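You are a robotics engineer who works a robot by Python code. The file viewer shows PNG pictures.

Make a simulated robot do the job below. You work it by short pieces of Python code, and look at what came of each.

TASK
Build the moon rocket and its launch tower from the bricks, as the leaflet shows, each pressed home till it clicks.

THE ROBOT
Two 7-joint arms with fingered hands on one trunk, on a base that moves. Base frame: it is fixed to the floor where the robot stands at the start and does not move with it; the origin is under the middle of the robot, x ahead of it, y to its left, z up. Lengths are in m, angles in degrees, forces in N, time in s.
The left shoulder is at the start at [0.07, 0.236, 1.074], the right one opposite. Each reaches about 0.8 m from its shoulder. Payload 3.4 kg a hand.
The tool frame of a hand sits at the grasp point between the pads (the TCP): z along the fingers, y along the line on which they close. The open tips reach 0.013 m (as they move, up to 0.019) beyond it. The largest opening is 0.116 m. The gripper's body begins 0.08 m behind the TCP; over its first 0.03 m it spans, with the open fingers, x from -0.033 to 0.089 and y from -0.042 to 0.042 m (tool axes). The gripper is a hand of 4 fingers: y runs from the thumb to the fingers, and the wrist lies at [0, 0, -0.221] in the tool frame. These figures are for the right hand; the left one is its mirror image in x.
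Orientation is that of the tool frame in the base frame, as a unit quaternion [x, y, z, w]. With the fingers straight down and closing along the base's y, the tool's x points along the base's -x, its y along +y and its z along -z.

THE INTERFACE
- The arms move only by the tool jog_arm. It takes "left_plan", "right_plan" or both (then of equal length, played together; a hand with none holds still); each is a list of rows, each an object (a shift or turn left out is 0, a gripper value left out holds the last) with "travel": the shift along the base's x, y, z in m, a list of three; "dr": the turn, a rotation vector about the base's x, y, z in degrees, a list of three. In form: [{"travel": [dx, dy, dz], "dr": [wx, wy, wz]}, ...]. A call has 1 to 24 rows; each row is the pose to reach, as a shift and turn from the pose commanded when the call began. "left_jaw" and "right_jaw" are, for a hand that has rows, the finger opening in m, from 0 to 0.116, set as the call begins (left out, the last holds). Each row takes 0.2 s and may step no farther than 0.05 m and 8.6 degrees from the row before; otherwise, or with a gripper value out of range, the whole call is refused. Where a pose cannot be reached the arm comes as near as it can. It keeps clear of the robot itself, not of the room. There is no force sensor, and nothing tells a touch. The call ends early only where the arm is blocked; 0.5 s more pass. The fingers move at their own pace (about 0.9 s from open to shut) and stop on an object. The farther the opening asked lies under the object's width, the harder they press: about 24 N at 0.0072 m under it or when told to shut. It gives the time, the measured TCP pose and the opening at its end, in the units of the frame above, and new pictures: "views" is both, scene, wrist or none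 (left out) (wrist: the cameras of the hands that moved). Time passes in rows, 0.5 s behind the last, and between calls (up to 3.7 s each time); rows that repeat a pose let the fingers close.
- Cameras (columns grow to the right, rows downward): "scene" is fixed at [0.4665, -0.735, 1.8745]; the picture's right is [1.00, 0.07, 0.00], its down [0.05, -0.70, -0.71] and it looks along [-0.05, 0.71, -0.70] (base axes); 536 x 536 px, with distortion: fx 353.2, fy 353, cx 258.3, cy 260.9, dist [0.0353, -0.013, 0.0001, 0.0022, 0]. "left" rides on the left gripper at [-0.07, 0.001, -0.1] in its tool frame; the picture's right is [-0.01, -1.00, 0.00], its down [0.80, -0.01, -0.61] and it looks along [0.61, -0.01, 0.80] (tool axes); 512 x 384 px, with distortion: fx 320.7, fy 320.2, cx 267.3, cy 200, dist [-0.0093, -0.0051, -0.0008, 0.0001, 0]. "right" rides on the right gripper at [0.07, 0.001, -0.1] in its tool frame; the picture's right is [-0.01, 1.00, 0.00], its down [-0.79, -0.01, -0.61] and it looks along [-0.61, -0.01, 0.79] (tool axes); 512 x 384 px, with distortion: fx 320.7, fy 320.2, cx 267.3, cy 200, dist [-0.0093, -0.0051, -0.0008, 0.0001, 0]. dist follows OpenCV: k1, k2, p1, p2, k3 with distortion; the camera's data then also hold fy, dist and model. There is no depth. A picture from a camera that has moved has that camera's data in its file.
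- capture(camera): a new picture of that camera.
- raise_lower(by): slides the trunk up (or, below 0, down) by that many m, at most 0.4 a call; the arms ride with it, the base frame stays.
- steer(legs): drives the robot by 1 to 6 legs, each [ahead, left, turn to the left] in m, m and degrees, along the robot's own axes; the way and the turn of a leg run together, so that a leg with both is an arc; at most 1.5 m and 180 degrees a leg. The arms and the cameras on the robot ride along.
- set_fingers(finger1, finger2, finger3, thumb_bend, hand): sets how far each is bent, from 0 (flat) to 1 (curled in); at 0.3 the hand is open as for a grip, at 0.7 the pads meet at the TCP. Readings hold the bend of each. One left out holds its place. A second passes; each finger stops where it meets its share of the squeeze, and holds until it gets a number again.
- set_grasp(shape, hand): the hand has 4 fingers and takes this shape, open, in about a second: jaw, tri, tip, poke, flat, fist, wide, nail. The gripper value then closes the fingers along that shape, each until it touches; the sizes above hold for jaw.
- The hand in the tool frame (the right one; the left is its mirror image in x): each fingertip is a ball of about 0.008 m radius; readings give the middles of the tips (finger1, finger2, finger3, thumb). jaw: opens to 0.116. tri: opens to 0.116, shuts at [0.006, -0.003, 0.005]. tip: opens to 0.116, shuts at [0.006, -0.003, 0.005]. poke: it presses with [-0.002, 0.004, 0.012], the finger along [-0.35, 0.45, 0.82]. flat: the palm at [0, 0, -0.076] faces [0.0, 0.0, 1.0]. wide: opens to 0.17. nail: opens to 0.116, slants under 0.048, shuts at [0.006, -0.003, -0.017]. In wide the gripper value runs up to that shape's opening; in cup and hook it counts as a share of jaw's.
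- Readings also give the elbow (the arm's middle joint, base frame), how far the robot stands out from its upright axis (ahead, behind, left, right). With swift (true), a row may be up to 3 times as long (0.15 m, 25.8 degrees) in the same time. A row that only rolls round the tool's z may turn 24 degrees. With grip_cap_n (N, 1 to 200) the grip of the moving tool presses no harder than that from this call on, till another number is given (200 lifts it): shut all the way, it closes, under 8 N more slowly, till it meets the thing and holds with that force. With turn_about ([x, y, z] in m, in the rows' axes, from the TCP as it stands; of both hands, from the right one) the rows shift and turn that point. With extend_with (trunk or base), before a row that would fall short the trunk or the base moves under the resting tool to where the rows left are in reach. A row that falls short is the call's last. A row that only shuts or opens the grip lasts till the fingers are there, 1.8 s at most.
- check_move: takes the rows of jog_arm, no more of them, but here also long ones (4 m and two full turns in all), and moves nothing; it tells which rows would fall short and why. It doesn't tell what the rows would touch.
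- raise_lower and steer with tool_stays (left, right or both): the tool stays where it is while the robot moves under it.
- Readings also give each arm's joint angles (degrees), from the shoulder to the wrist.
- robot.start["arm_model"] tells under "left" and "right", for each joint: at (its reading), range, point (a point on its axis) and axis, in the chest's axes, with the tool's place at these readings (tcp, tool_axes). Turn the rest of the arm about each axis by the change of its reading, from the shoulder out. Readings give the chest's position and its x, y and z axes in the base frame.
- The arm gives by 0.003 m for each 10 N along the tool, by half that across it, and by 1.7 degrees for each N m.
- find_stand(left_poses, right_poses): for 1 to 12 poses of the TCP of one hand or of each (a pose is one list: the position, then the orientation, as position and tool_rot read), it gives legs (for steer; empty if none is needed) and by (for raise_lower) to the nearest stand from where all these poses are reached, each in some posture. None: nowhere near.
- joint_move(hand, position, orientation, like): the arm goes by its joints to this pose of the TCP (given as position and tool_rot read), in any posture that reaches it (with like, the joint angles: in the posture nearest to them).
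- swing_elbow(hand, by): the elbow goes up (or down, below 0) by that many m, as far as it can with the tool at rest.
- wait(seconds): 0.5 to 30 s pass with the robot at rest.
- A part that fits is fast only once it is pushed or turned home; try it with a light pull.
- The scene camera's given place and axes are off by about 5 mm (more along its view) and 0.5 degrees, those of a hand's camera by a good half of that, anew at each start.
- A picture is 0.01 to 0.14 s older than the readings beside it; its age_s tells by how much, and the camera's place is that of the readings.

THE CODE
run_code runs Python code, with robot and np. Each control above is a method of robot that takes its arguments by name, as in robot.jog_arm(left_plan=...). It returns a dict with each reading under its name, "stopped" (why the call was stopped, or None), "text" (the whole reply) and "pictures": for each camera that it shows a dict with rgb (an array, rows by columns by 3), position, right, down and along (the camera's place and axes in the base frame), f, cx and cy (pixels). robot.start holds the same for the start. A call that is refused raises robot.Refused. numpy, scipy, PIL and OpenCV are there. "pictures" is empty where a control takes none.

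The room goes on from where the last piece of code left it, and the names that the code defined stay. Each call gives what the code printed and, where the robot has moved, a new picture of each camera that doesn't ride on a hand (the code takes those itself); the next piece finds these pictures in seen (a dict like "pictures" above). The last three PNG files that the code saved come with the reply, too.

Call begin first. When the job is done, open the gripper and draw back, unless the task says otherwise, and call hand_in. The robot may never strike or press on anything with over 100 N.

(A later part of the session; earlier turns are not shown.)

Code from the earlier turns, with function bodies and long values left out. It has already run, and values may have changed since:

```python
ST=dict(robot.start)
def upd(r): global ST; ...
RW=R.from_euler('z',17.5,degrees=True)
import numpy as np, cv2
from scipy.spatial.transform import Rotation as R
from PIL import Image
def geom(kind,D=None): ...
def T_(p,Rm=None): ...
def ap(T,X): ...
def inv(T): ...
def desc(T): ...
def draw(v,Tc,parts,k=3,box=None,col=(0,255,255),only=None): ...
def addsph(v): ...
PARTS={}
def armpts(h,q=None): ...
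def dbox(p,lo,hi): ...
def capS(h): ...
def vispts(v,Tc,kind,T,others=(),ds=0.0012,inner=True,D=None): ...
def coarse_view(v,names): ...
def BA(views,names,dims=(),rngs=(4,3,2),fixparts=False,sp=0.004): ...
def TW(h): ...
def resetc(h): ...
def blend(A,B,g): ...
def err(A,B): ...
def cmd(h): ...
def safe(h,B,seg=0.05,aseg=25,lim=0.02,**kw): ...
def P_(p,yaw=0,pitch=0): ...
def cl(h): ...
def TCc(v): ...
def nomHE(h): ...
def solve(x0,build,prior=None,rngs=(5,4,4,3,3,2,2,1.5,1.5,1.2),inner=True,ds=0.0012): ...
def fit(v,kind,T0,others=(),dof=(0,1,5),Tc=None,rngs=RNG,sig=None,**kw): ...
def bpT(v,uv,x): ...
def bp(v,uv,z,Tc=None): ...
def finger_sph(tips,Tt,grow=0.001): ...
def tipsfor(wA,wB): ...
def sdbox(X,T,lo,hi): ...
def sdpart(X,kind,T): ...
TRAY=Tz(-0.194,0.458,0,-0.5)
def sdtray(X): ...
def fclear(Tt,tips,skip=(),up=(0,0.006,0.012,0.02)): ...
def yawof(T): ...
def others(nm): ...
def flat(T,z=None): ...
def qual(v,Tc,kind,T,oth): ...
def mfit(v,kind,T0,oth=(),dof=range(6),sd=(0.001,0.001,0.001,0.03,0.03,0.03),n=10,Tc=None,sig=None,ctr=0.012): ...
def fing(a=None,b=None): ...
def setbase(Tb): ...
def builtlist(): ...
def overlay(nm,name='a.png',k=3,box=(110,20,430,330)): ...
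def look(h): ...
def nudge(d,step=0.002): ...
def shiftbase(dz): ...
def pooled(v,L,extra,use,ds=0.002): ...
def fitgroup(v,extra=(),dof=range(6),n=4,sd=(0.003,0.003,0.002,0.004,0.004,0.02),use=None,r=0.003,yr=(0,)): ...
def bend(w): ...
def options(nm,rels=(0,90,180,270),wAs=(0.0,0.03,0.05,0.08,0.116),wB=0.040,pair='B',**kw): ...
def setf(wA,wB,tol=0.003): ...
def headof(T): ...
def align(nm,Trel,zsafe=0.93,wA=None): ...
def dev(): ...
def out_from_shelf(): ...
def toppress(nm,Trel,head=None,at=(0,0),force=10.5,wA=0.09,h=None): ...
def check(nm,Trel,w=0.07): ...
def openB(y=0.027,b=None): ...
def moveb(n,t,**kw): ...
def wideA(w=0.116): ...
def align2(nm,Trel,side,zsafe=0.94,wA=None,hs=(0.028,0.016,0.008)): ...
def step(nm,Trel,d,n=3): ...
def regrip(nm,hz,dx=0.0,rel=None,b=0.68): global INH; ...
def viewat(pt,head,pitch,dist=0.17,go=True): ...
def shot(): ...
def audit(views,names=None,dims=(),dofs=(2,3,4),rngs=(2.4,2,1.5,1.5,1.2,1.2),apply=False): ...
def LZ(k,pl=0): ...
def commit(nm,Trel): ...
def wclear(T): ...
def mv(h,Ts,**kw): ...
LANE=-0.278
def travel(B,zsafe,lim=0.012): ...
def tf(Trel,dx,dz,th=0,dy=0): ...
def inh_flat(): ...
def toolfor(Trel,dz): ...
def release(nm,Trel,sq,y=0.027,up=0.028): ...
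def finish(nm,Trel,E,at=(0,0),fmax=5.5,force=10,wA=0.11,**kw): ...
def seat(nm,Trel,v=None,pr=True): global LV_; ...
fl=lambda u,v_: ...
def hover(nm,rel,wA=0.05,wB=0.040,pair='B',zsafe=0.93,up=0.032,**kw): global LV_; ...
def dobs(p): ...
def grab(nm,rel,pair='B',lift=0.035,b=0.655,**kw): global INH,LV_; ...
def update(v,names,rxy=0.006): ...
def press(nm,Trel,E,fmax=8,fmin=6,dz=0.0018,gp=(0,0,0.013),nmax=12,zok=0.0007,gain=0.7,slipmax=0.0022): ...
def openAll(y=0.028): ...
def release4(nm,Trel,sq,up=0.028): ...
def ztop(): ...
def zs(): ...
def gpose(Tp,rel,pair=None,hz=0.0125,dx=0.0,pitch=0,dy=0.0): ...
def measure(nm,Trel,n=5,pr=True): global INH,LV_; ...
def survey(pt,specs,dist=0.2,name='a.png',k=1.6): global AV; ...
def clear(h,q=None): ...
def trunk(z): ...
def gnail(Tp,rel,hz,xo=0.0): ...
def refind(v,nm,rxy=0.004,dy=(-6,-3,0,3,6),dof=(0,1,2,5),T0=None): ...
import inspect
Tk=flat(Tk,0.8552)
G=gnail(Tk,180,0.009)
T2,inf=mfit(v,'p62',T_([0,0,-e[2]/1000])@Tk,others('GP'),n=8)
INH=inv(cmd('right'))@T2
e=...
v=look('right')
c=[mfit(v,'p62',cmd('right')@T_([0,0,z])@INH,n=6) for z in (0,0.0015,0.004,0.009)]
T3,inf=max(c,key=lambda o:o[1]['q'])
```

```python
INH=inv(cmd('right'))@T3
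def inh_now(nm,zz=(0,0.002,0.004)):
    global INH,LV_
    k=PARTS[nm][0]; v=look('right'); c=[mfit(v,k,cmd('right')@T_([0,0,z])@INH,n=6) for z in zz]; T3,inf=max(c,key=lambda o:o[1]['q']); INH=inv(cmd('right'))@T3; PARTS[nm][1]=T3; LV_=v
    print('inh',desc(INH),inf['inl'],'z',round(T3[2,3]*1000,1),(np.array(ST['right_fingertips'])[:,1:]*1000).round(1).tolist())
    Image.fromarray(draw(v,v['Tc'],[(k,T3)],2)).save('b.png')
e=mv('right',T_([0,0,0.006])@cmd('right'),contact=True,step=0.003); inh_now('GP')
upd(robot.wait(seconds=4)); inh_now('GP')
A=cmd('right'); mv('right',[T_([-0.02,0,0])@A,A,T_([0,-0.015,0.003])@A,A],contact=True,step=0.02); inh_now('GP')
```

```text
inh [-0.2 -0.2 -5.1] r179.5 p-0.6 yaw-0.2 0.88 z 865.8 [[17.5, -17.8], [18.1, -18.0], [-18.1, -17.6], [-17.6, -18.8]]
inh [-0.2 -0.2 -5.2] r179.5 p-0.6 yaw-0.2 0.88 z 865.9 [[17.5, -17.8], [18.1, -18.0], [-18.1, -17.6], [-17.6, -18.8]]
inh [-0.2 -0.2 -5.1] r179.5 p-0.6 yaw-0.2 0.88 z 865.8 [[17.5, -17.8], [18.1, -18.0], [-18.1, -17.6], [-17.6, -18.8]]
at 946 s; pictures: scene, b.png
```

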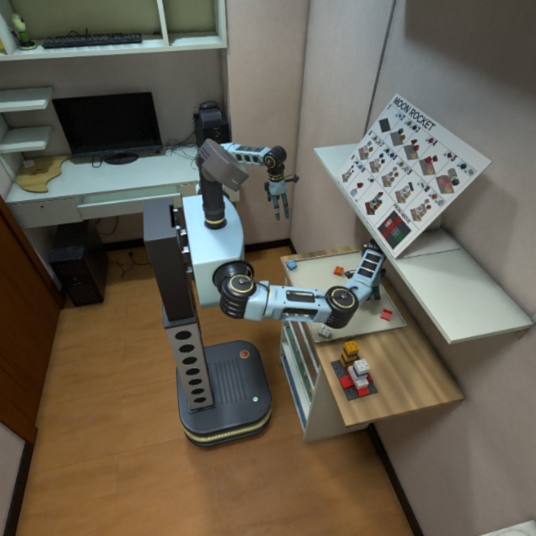

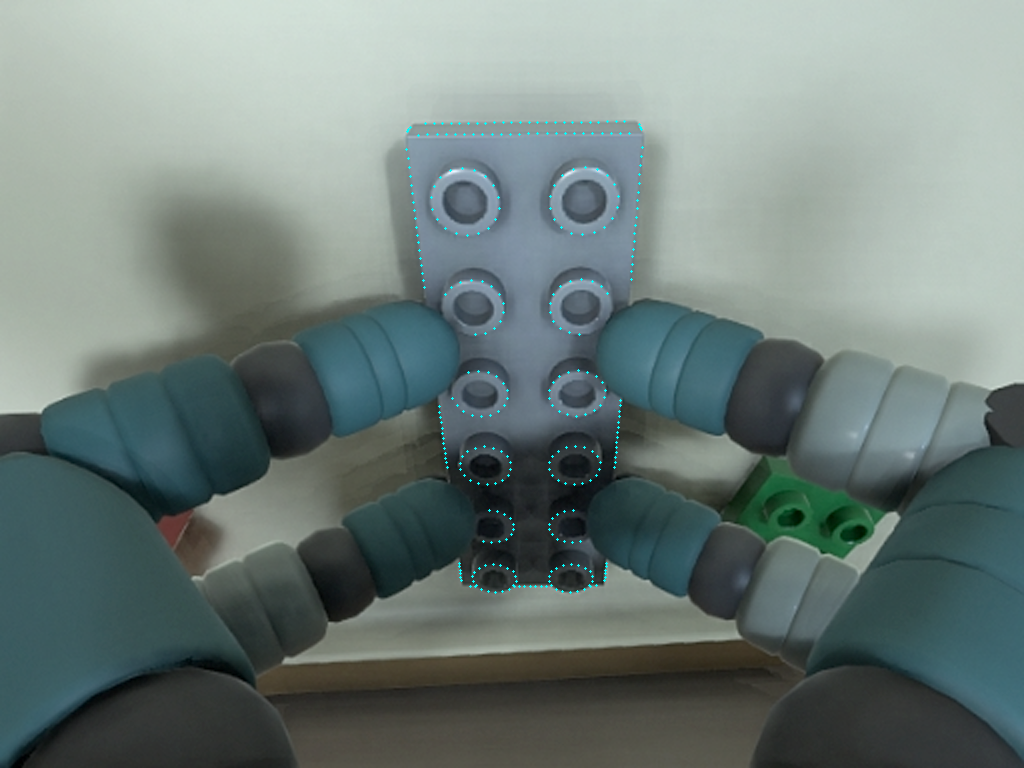

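```python
import types
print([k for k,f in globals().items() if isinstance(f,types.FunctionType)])
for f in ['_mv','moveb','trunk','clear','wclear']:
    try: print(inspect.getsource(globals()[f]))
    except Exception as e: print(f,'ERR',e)
mv('right',T_([0,0,0.03])@cmd('right'),contact=True,step=0.008)
A=cmd('right'); A[0,3]=LANE; safe('right',A,seg=0.06,lim=0.012,step=0.025); inh_now('GP'); cl('right'); print(zs(),ztop())
```

```text
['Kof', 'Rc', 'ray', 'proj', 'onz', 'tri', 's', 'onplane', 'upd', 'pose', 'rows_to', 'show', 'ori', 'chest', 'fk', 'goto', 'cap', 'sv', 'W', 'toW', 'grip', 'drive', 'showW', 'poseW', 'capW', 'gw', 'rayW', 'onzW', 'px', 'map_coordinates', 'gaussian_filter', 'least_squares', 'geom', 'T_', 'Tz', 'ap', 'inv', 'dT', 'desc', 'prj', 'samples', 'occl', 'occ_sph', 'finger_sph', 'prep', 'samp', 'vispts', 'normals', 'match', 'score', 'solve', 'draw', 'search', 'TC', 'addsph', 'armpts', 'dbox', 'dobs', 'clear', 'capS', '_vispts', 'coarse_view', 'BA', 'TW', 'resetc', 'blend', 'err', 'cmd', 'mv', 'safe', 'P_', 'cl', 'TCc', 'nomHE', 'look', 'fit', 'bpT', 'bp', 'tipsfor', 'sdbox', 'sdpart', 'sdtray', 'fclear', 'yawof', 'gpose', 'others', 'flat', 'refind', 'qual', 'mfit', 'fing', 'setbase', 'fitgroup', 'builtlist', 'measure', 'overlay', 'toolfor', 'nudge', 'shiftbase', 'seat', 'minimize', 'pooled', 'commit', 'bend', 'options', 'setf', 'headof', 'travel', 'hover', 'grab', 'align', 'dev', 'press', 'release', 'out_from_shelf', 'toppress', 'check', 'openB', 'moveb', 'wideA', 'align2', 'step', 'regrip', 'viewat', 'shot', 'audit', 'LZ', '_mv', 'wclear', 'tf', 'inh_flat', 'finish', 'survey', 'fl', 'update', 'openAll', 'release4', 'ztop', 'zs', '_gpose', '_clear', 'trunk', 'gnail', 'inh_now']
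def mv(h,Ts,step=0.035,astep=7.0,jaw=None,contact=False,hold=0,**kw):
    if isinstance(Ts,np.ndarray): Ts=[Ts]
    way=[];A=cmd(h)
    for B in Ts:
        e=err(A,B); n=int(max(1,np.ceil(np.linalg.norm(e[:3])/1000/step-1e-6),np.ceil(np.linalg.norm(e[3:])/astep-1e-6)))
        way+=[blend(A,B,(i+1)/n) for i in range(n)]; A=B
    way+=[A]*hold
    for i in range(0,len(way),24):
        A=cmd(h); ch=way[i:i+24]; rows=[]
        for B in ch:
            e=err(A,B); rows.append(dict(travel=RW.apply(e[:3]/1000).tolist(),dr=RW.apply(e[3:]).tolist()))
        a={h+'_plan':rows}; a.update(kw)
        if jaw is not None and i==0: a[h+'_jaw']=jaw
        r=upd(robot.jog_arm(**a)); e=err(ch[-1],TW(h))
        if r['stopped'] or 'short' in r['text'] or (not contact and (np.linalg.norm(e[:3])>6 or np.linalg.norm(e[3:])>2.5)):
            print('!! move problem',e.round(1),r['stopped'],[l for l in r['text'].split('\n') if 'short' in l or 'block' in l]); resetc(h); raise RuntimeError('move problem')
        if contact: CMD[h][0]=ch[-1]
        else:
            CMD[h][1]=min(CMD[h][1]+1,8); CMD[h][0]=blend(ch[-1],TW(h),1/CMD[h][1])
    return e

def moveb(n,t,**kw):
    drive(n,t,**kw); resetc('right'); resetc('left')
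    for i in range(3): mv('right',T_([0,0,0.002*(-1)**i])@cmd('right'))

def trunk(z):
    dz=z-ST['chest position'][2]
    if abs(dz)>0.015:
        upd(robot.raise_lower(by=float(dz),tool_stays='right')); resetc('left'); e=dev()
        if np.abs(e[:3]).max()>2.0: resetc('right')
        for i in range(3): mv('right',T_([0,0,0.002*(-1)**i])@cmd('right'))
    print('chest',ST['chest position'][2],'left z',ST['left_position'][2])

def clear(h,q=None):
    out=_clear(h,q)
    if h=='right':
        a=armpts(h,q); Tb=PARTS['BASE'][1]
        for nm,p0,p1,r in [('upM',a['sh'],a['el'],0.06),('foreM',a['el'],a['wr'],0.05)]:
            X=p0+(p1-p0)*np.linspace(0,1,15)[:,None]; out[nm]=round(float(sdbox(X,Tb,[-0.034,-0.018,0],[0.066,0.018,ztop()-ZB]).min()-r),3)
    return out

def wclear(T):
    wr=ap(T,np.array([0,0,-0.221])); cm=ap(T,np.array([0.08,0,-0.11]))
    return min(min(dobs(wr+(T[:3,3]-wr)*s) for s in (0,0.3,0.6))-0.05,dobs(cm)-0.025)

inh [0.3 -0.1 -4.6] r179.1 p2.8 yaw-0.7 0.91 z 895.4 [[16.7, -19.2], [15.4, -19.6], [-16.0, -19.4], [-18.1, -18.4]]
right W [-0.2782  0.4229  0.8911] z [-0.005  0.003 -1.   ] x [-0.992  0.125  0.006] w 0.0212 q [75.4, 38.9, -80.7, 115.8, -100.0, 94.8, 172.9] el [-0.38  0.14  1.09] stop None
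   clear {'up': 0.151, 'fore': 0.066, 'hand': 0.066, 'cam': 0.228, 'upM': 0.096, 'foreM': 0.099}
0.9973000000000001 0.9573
at 951 s; pictures: scene, b.png
```

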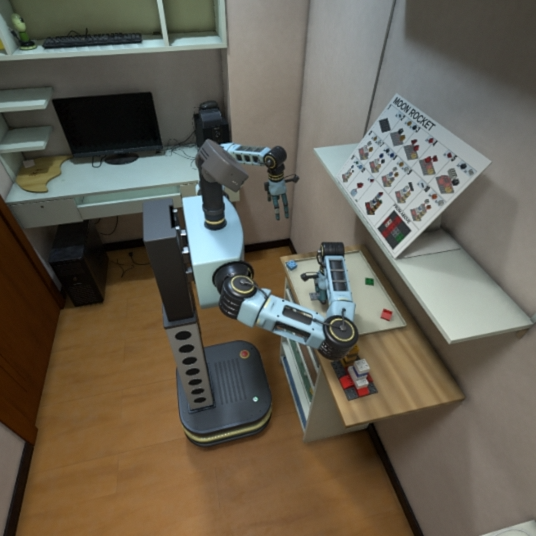

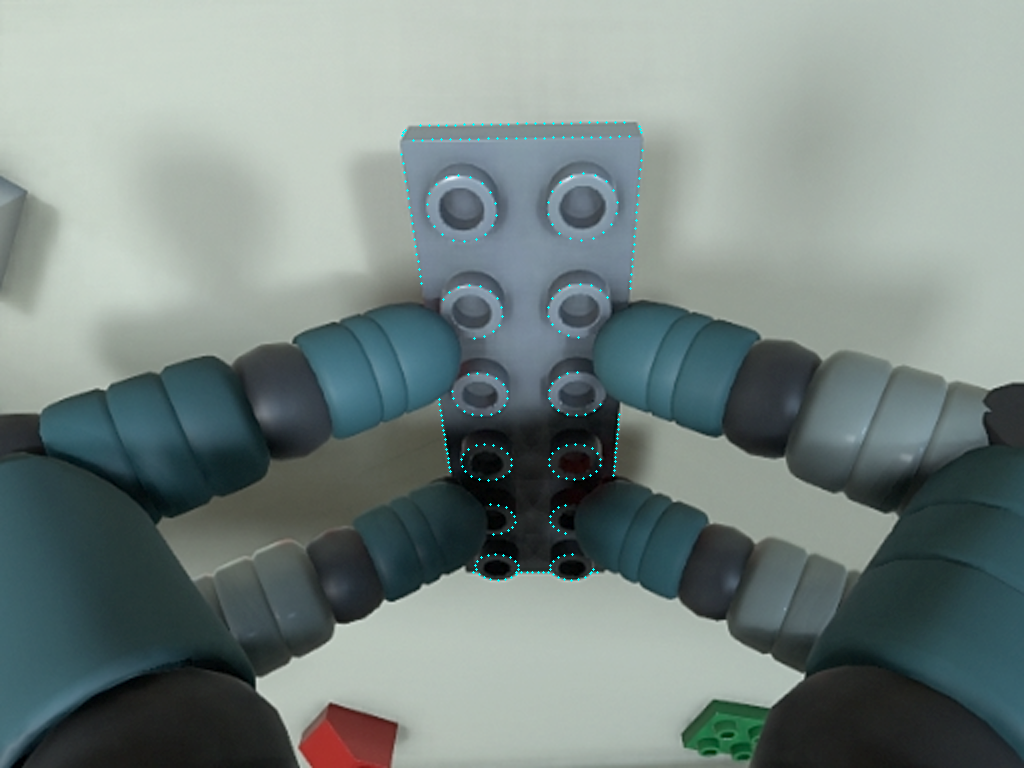

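```python
Tp=flat(PARTS['GP'][1],0.8552); Tp[0,3]=-0.262
print('tray clearance',[round(float(sdtray(ap(Tp,np.array([[x,y,0.012]])))[0])*1000,1) for x in(-0.048,0.048) for y in(-0.016,0.016)])
A=cmd('right'); A[0,3]=-0.262; A[2,3]=0.868
mv('right',A,step=0.008,contact=True); inh_now('GP')
B=Tp@inv(INH); print(desc(B))
A[2,3]=B[2,3]+0.0005; e=mv('right',A,step=0.004,contact=True); print(e.round(1)); 
mv('right',cmd('right'),jaw=0.045,hold=6,contact=True); print(ST['right_fingertips'])
mv('right',T_([0,0,0.035])@cmd('right'),step=0.012,contact=True,grip_cap_n=200)
upd(robot.set_grasp(shape='jaw',hand='right')); setf(0.042,0.042)
v=look('right'); Tk,inf=refind(v,'GP',rxy=0.006,dy=(-4,0,4),T0=Tp); print(desc(Tk),inf); PARTS['GP'][1]=Tk
Image.fromarray(draw(v,v['Tc'],[('p62',Tk)],2)).save('b.png'); print(ST['right_fingertips'])
```

```text
tray clearance [12.2, 12.2, 12.2, 12.2]
inh [0.1 0.1 -3.5] r179.0 p2.4 yaw-0.7 0.83 z 871.5 [[17.7, -18.5], [15.4, -19.6], [-14.8, -19.1], [-18.1, -18.4]]
[-261.7 423.2 851.7] r-179.0 p2.4 yaw173.1
[ 0.6 -0.3 -0.5  0.   0.3 -0. ]
[[0.0188, 0.0283, -0.0142], [-0.0193, 0.0281, -0.0139], [-0.0189, -0.0265, -0.0152], [0.0188, -0.0267, -0.0146]]
[-260.9 423.7 855.1] r0.0 p0.0 yaw173.3 {'n': 560, 'inl': 0.86, 'med': 0.25, 'q': 2.47}
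[[0.0192, 0.0303, 0.005], [-0.0186, 0.0296, 0.0053], [-0.0195, -0.0296, 0.005], [0.0188, -0.0298, 0.0049]]
at 961 s; pictures: scene, b.png
```

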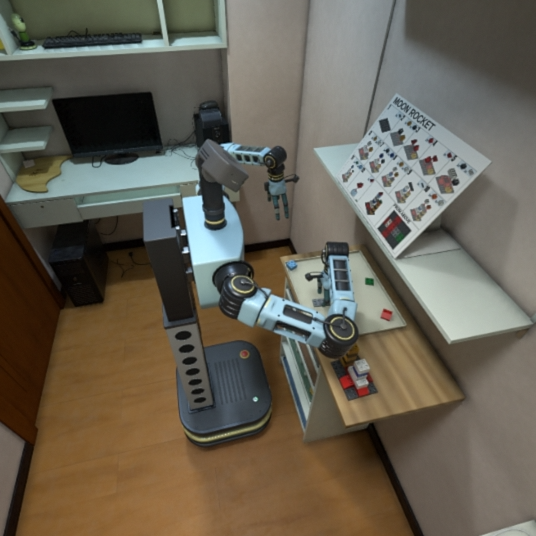

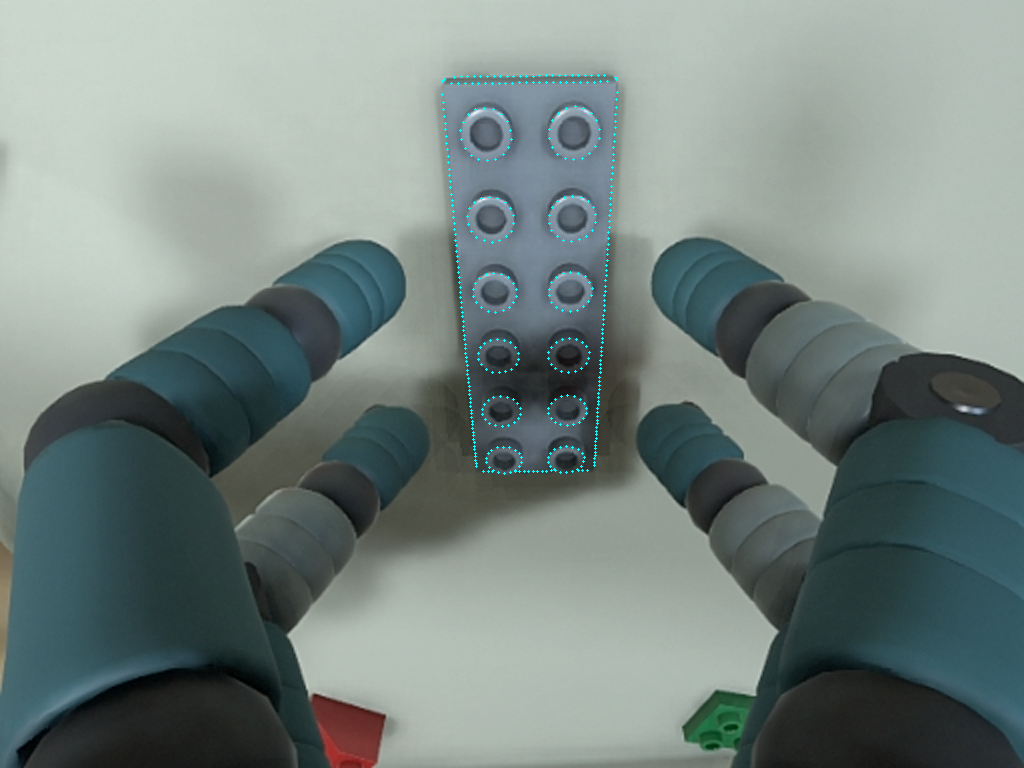

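```python
Tk=flat(Tk,0.8552); G=gpose(Tk,180,None,hz=0.0095); print(desc(G))
e=mv('right',G,step=0.006,contact=True); print(e.round(1))
for i in range(5):
    e=mv('right',T_([0,0,-0.0012])@cmd('right'),contact=True); print(desc(cmd('right')),e.round(1))
    if e[2]>1.6: break
v=look('right'); T2,inf=mfit(v,'p62',T_([0,0,-e[2]/1000])@Tk,others('GP'),dof=(0,1,2,5),n=8); print(desc(T2),inf['inl'],desc(inv(cmd('right'))@T2))
fing(0.585,0.585); print(dev().round(1)); fing(0.612,0.612); print(dev().round(1))
INH=inv(cmd('right'))@T2; inh_now('GP',(-0.001,0,0.001))
```

```text
[-260.9 423.7 869.2] r180.0 p0.0 yaw173.3
[0.7 0.4 0.1 0.  0.6 0.1]
[-260.9 423.7 868.0] r180.0 p0.0 yaw173.3 [-0.6 -0.3 -0.3  0.   0.6  0.1]
[-260.9 423.7 866.8] r180.0 p0.0 yaw173.3 [0.2 1.1 1.  0.  0.6 0.1]
[-260.9 423.7 865.6] r180.0 p0.0 yaw173.3 [0.3 1.4 2.3 0.  0.2 0.1]
[-261.9 422.8 853.1] r0.0 p0.0 yaw173.0 0.8 [0.9 -1.0 12.5] r180.0 p0.0 yaw0.2
  tips [[25.2, 5.2], [27.0, 4.8], [-29.6, 5.0], [-25.6, 4.7]] [0.59, 0.57, 0.55, 0.58]
[-0.1  1.4  2.2  0.1 -0.  -0. ]
  tips [[21.1, 4.8], [23.9, 5.5], [-20.7, 5.6], [-22.1, 4.5]] [0.61, 0.59, 0.6, 0.61]
[-0.8  0.6  4.3  0.2  0.1  0.1]
inh [0.4 0.2 14.0] r-179.5 p-0.2 yaw-1.2 0.77 z 851.6 [[21.1, 4.8], [23.9, 5.5], [-20.7, 5.6], [-22.1, 4.5]]
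at 966 s; pictures: scene, b.png
```

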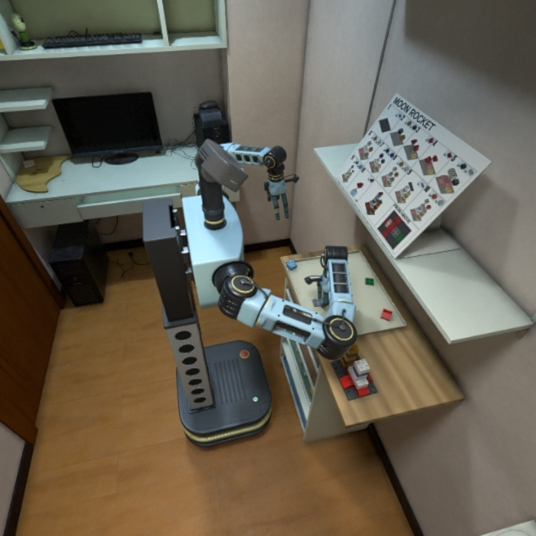

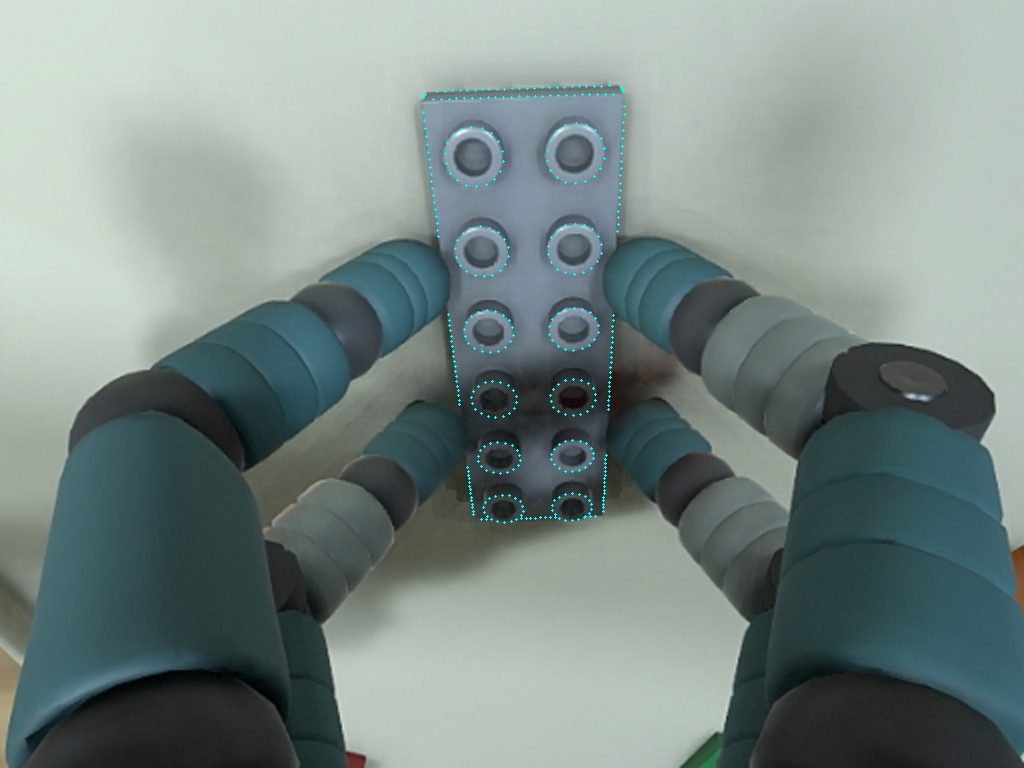

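```python
for dz in (0.003,0.003,0.006):
    e=mv('right',T_([0,0,dz])@cmd('right'),contact=True,step=0.003); print(e.round(1),(np.array(ST['right_fingertips'])[:,1:]*1000).round(1).tolist())
inh_now('GP',(-0.001,0,0.002,0.004,0.007))
```

```text
[ 0.6  0.2  1.5  0.2  0.2 -0. ] [[21.6, 5.0], [23.1, 6.3], [-20.8, 6.4], [-19.6, 3.6]]
[ 0.8  0.1 -1.2  0.2  0.2 -0. ] [[21.5, 4.0], [22.4, 6.6], [-18.9, 6.4], [-21.1, 4.5]]
[ 1.1  0.5  0.6  0.2  0.3 -0.1] [[21.5, 4.0], [16.4, 7.2], [-16.2, 5.6], [-21.1, 4.5]]
inh [-1.1 -1.6 22.1] r-179.4 p-0.7 yaw-1.7 0.64 z 855.5 [[21.5, 4.0], [16.4, 7.2], [-16.2, 5.6], [-21.1, 4.5]]
at 969 s; pictures: scene, b.png
```

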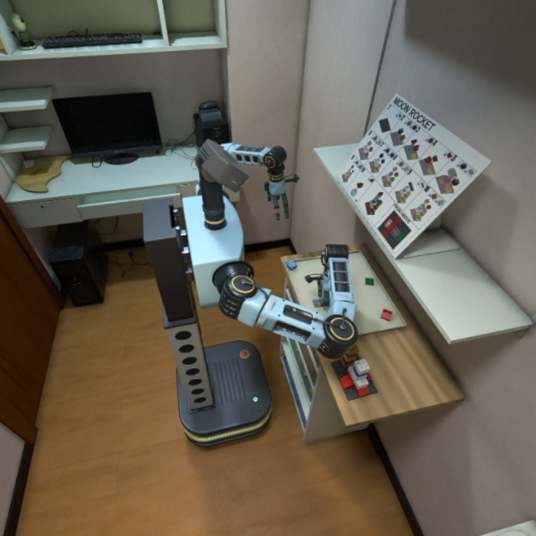

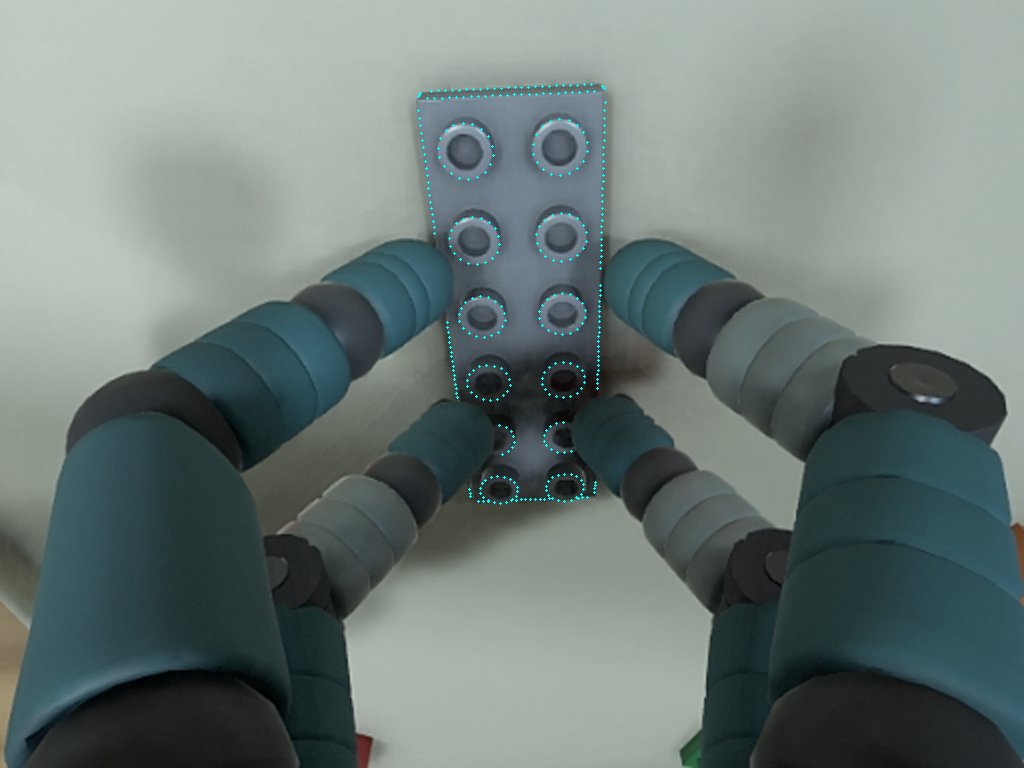

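```python
mv('right',T_([0,0,0.012])@cmd('right'),contact=True,step=0.012); setf(0.05,0.05)
print(TRAY); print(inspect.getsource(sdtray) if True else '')
g=geom('p62'); print(g['h'],g['a'],g['b'],g['S'][:2] if hasattr(g['S'],'__len__') else g['S'])
mv('right',P_([-0.30,0.424,0.915],-6.5,0),step=0.02)
v=look('right'); Tk,inf=refind(v,'GP',rxy=0.006,dy=(-4,0,4),T0=flat(PARTS['GP'][1],0.8552),dof=(0,1,5)); print(desc(Tk),inf); PARTS['GP'][1]=Tk
Image.fromarray(draw(v,v['Tc'],[('p62',Tk)],2)).save('b.png'); cl('right')
```

```text
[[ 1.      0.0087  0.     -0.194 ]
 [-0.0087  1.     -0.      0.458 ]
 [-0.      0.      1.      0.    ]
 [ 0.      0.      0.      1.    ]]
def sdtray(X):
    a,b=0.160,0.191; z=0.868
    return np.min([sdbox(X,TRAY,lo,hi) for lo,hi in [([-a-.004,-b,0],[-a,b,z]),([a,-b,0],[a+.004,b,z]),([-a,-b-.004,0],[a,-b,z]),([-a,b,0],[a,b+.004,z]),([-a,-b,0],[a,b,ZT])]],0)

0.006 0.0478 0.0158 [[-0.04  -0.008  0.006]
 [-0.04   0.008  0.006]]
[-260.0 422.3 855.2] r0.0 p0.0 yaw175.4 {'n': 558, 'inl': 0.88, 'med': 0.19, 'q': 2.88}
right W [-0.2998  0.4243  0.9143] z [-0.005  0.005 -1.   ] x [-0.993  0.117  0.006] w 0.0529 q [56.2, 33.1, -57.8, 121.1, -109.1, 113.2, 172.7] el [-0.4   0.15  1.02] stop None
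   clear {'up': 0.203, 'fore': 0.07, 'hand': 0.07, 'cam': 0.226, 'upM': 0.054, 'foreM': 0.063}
at 972 s; pictures: scene, b.png
```

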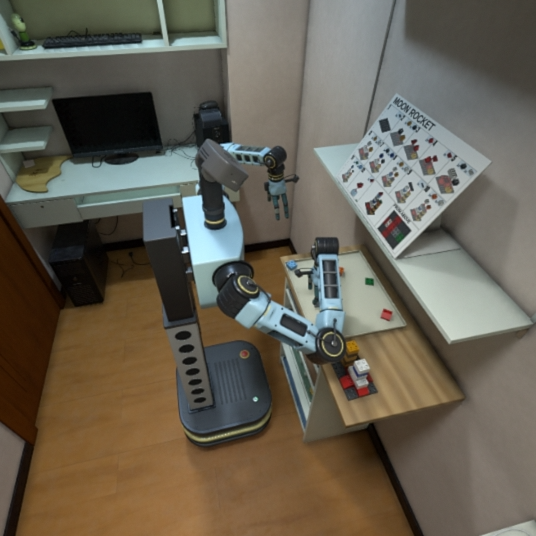

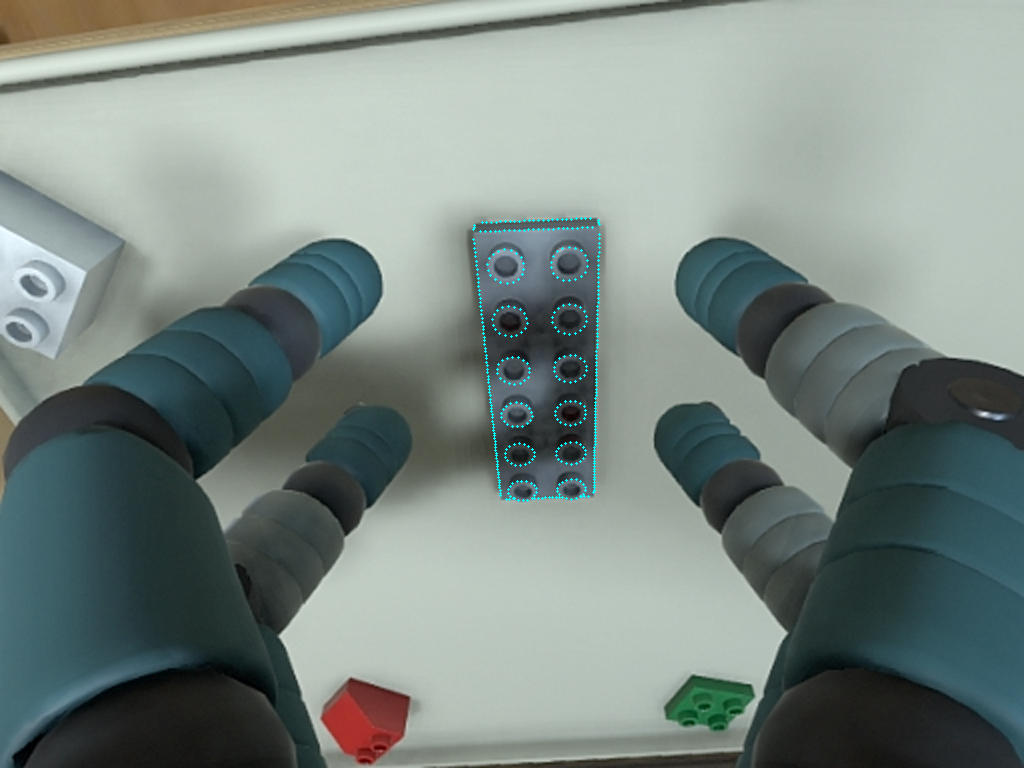

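```python
upd(robot.swing_elbow(hand='right',by=0.1)); resetc('right')
for i in range(3): mv('right',T_([0,0,0.002*(-1)**i])@cmd('right'))
upd(robot.set_grasp(shape='nail',hand='right')); mv('right',cmd('right'),jaw=0.042,hold=6,contact=True)
def nailpick(nm,rel,xo=0.0,cap=4,pre=3.6):
    global INH
    k=PARTS[nm][0]; Tk=PARTS[nm][1]
    mv('right',gnail(Tk,rel,0.022,xo),step=0.015,contact=True)
    v=look('right'); Tk,inf=refind(v,nm,rxy=0.003,dy=(-3,0,3),dof=(0,1,2,5)); print(desc(Tk),inf); assert inf['inl']>0.6; Tk=flat(Tk,0.8552); PARTS[nm][1]=Tk
    G=gnail(Tk,rel,0.009,xo)
    e=mv('right',T_([0,0,0.002])@G,contact=True,jaw=0.038,hold=4,step=0.004)
    G[2,3]=0.8440; e=mv('right',G,contact=True,step=0.003); print(e.round(1))
    if e[2]<pre-0.4: e=mv('right',T_([0,0,-(pre-e[2])/1000])@cmd('right'),contact=True); print(e.round(1))
    e=mv('right',cmd('right'),contact=True,jaw=0.0,hold=8,grip_cap_n=cap); print(e.round(1),(np.array(ST['right_fingertips'])[:,1:]*1000).round(1).tolist())
    INH=inv(cmd('right'))@T_([0,0,-e[2]/1000])@Tk
    for dz in (0.003,0.003,0.006):
        e=mv('right',T_([0,0,dz])@cmd('right'),contact=True,step=0.003); print(e.round(1),(np.array(ST['right_fingertips'])[:,1:]*1000).round(1).tolist())
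    inh_now(nm,(0,0.002,0.004,0.008))
nailpick('GP',180,cap=3); cl('right')
```

```text
[-261.6 424.0 855.8] r0.0 p0.0 yaw174.7 {'n': 556, 'inl': 0.49, 'med': 0.48, 'q': 1.71}
Traceback (most recent call last):
  File "code108", line 19, in <module>
    nailpick('GP',180,cap=3); cl('right')
    ~~~~~~~~^^^^^^^^^^^^^^^^
  File "code108", line 9, in nailpick
    v=look('right'); Tk,inf=refind(v,nm,rxy=0.003,dy=(-3,0,3),dof=(0,1,2,5)); print(desc(Tk),inf); assert inf['inl']>0.6; Tk=flat(Tk,0.8552); PARTS[nm][1]=Tk
                                                                                                          ^^^^^^^^^^^^^^
AssertionError
at 979 s; pictures: scene
```

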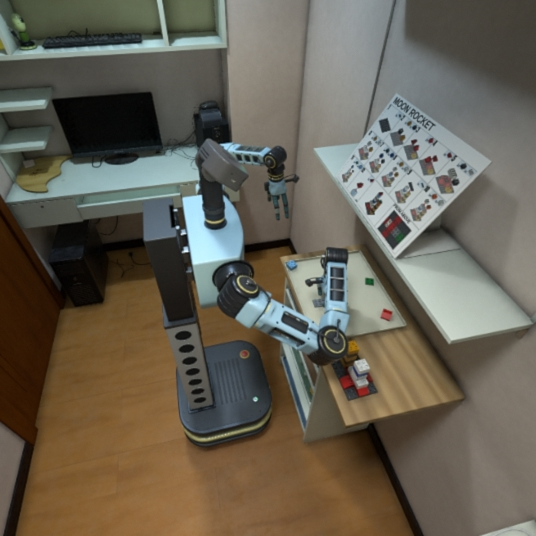

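```python
cl('right'); print(desc(cmd('right')),dev().round(1))
v=look('right')
for dof in [(0,1,5),(0,1,2,5),(0,1,2,3,4,5)]:
    T2,inf=mfit(v,'p62',PARTS['GP'][1],others('GP'),dof=dof,n=10); print(desc(T2),inf)
Image.fromarray(draw(v,v['Tc'],[('p62',T2)],2)).save('b.png')
print([ (j['at'],j['range']) for j in robot.start['arm_model']['right']['joints']] if 'joints' in robot.start['arm_model']['right'] else robot.start['arm_model']['right'].keys())
```

```text
right W [-0.2619  0.4212  0.8637] z [-0.004  0.001 -1.   ] x [-0.997  0.079  0.004] w 0.0418 q [59.3, 34.7, -67.7, 110.8, -112.3, 101.7, 163.5] el [-0.39  0.15  1.03] stop None
   clear {'up': 0.194, 'fore': 0.077, 'hand': 0.077, 'cam': 0.239, 'upM': 0.06, 'foreM': 0.059}
[-260.0 422.3 862.3] r180.0 p0.0 yaw175.4 [-1.9 -1.   1.4  0.   0.2  0.1]
[-260.8 423.6 855.2] r0.0 p0.0 yaw175.1 {'n': 556, 'inl': 0.55, 'med': 0.42, 'sd': [0.1, 0.0, 1.6], 'q': 1.82}
[-259.9 423.6 853.9] r0.0 p0.0 yaw175.3 {'n': 556, 'inl': 0.77, 'med': 0.3, 'sd': [0.1, 0.0, 0.1, 1.4], 'q': 2.25}
[-259.6 423.5 853.6] r0.1 p0.7 yaw175.3 {'n': 556, 'inl': 0.84, 'med': 0.24, 'sd': [0.1, 0.1, 0.1, 7.0, 3.1, 1.4], 'q': 2.34}
dict_keys(['at', 'range', 'point', 'axis', 'slides', 'tcp', 'tool_axes'])
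at 979 s; pictures: b.png
```

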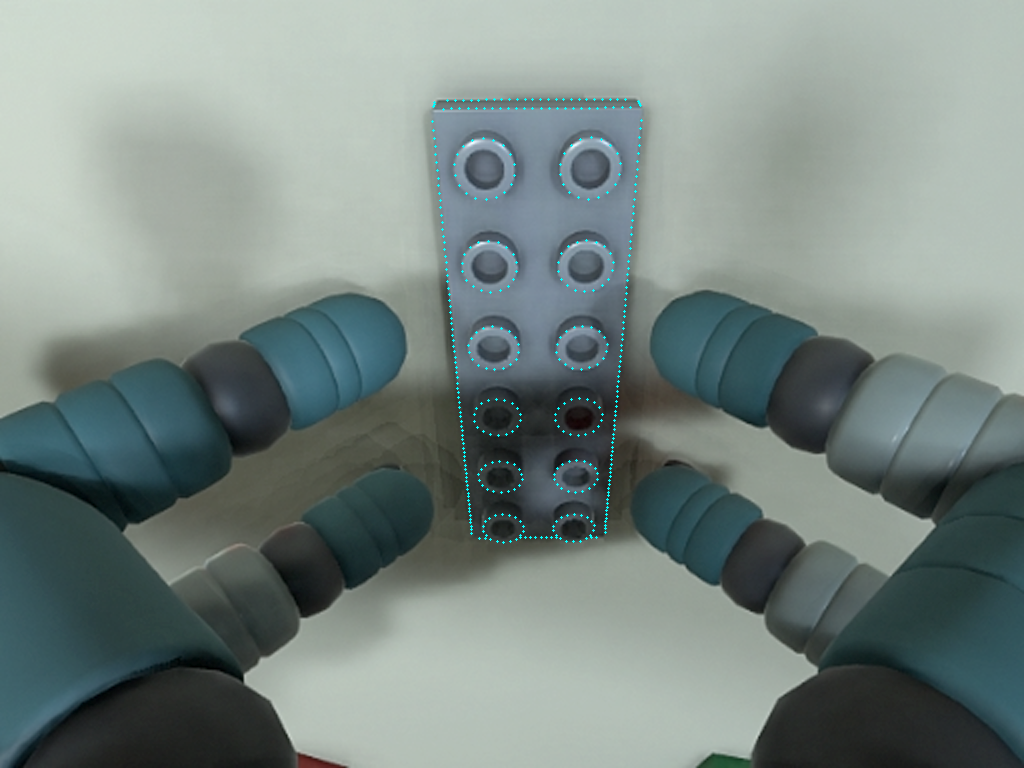

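```python
print(robot.start['arm_model']['right']['range'])
resetc('right')
for i in range(6): mv('right',T_([0,0,0.002*(-1)**i])@cmd('right'))
v=look('right'); T2,inf=mfit(v,'p62',PARTS['GP'][1],others('GP'),dof=(0,1,2,5),n=10); print(desc(T2),inf); PARTS['GP'][1]=flat(T2,0.8552)
nailpick('GP',180,cap=3); cl('right')
```

```text
[[-66.0, 170.0], [-23.0, 147.0], [-147.0, 147.0], [2.0, 144.0], [-164.0, 164.0], [-115.0, 115.0], [-172.0, 172.0]]
[-260.4 422.6 854.0] r0.0 p0.0 yaw175.4 {'n': 556, 'inl': 0.81, 'med': 0.26, 'sd': [0.1, 0.0, 0.1, 1.4], 'q': 2.32}
[-260.7 422.5 855.1] r0.0 p0.0 yaw175.4 {'n': 556, 'inl': 0.84, 'med': 0.24, 'q': 2.45}
[ 1.  -0.6  2.5 -0.2 -0.4 -0. ]
[ 1.  -0.6  3.4 -0.2 -0.4 -0. ]
[ 0.5  1.1  0.9 -0.2 -0.4 -0. ] [[21.5, -18.4], [21.4, -18.7], [-21.6, -18.1], [-21.6, -17.3]]
[ 1.7  1.1  0.1 -0.2 -0.4 -0. ] [[20.9, -18.4], [21.4, -18.7], [-20.1, -17.9], [-21.6, -17.3]]
[ 0.3 -0.5 -0.4 -0.2 -0.2  0.1] [[19.7, -19.0], [19.0, -17.7], [-18.6, -18.9], [-19.6, -17.5]]
[-0.8  0.8 -0.7 -0.2 -0.4  0.2] [[18.1, -17.7], [18.5, -16.8], [-18.5, -17.7], [-18.4, -17.9]]
inh [0.6 -0.4 -4.4] r-179.5 p0.5 yaw0.1 0.86 z 859.3 [[18.1, -17.7], [18.5, -16.8], [-18.5, -17.7], [-18.4, -17.9]]
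right W [-0.2615  0.4233  0.8542] z [ 0.007 -0.003 -1.   ] x [-0.997  0.077 -0.008] w 0.0205 q [58.5, 34.6, -68.5, 110.7, -113.8, 100.7, 163.6] el [-0.4   0.15  1.03] stop None
   clear {'up': 0.197, 'fore': 0.086, 'hand': 0.086, 'cam': 0.248, 'upM': 0.059, 'foreM': 0.057}
at 990 s; pictures: scene, b.png
```

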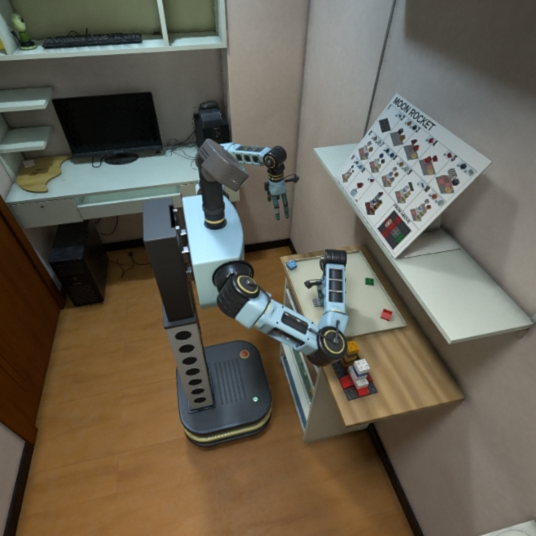

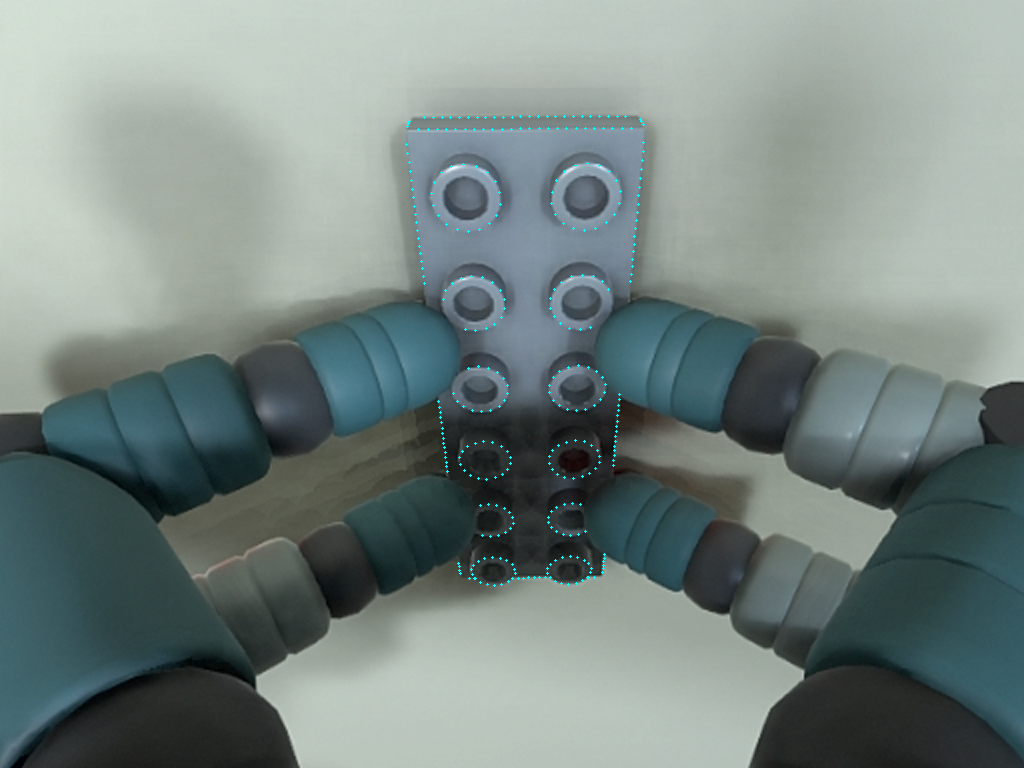

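```python
def chk(Ts,h='right'):
    A=cmd(h); rows=[]
    for B in Ts:
        e=err(A,B); rows.append(dict(travel=RW.apply(e[:3]/1000).tolist(),dr=RW.apply(e[3:]).tolist()))
    r=robot.check_move(**{h+'_plan':rows}); print(r['text'][:500])
al=np.arcsin(0.013/0.083); t0=PARTS['GP'][1][1,3]
# low far edge on the floor, near end on the rim
far=np.array([-0.354+0.083*np.cos(al),t0,0.8552])
Tl=T_(far,R.from_euler('z',179.5,degrees=True)*R.from_euler('y',-al))@T_([0.0478,0,0]); print(desc(Tl), ap(Tl,np.array([[0.0478,0,0],[-0.0478,0,0]])))
B=Tl@inv(INH); U=T_([0.055,0,0.006])@B
chk([U,T_([0,0,0.006])@B,B])
```

```text
[-319.2 422.6 862.7] r0.0 p-9.0 yaw179.5 [[-0.3664  0.4231  0.8702]
 [-0.272   0.4222  0.8552]]
every row is in reach
right fingertips at the last pose, as now bent (base frame): [[0.586, 0.096, 0.879], [0.622, 0.107, 0.873], [0.633, 0.072, 0.873], [0.597, 0.061, 0.879]]
at 990 s; pictures: scene
```

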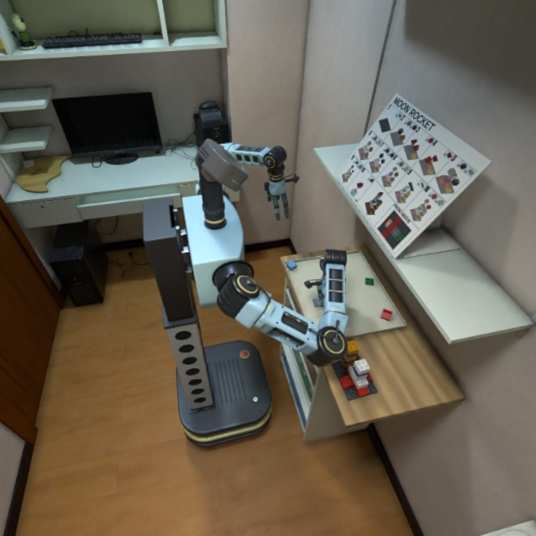

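```python
mv('right',T_([0,0,0.008])@cmd('right'),step=0.004,contact=True)
mv('right',U,step=0.005,astep=2,contact=True); inh_now('GP')
B=Tl@inv(INH); mv('right',T_([0,0,0.005])@B,step=0.008,astep=2,contact=True); inh_now('GP'); cl('right'); print(desc(PARTS['GP'][1]))
```

```text
inh [0.7 -0.4 -4.4] r-180.0 p0.2 yaw0.1 0.84 z 868.7 [[18.1, -17.7], [17.1, -16.6], [-18.5, -17.7], [-18.4, -17.9]]
inh [0.7 -0.4 -4.4] r179.9 p0.2 yaw0.1 0.83 z 867.7 [[18.1, -17.7], [17.1, -16.6], [-18.5, -17.7], [-18.4, -17.9]]
right W [-0.319   0.4223  0.8641] z [-0.146 -0.002 -0.989] x [-0.989  0.004  0.146] w 0.0203 q [56.5, 36.0, -67.1, 116.6, -105.2, 105.2, 164.9] el [-0.4   0.14  1.03] stop None
   clear {'up': 0.206, 'fore': 0.094, 'hand': 0.094, 'cam': 0.256, 'upM': 0.062, 'foreM': 0.061}
[-319.3 422.7 867.7] r-0.1 p-9.0 yaw179.5
at 994 s; pictures: scene, b.png
```

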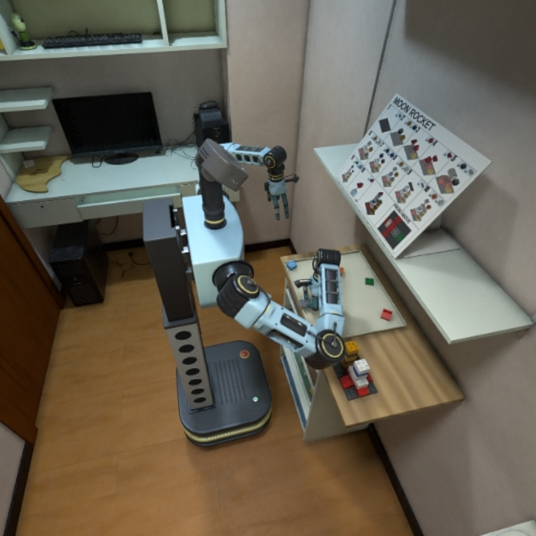

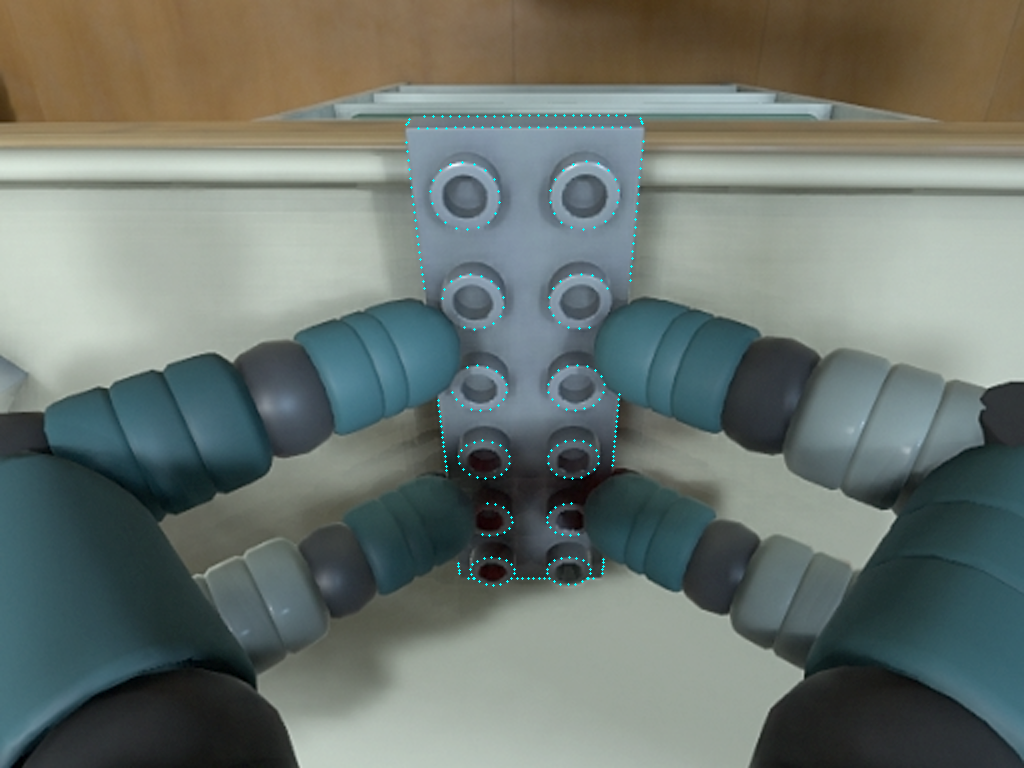

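```python
B=Tl@inv(INH); e=mv('right',T_([0,0,0.0003])@B,step=0.002,contact=True); print(e.round(1)); inh_now('GP',(-0.001,0))
mv('right',cmd('right'),jaw=0.046,hold=8,contact=True); print(ST['right_fingertips'])
mv('right',cmd('right')@T_([0,0,-0.036]),step=0.009,contact=True,grip_cap_n=200)
upd(robot.set_grasp(shape='jaw',hand='right')); setf(0.042,0.042)
v=look('right'); c=[mfit(v,'p62',T_([0,0,z])@Tl,n=8) for z in (-0.0015,0,0.0015)]; Tk,inf=max(c,key=lambda o:o[1]['q']); print(desc(Tk),inf); PARTS['GP'][1]=Tk
Image.fromarray(draw(v,v['Tc'],[('p62',Tk)],2)).save('b.png'); print(ap(Tk,np.array([[0.0478,0,0],[-0.0478,0,0]])))
```

```text
[ 0.8  0.9 -0.4 -0.1 -0.3  0.2]
inh [0.7 -0.4 -4.4] r179.8 p0.2 yaw0.2 0.87 z 863.0 [[18.1, -17.7], [17.1, -16.6], [-18.5, -17.7], [-18.4, -17.9]]
[[0.0184, 0.0285, -0.0132], [-0.019, 0.028, -0.0143], [-0.0194, -0.028, -0.0139], [0.0185, -0.0284, -0.0137]]
[-319.3 422.9 860.9] r0.0 p-8.0 yaw179.5 {'n': 562, 'inl': 0.94, 'med': 0.17, 'sd': [0.1, 0.1, 0.2, 8.3, 3.8, 1.3], 'q': 2.89}
[[-0.3666  0.4233  0.8675]
 [-0.2719  0.4225  0.8542]]
at 1003 s; pictures: scene, b.png
```

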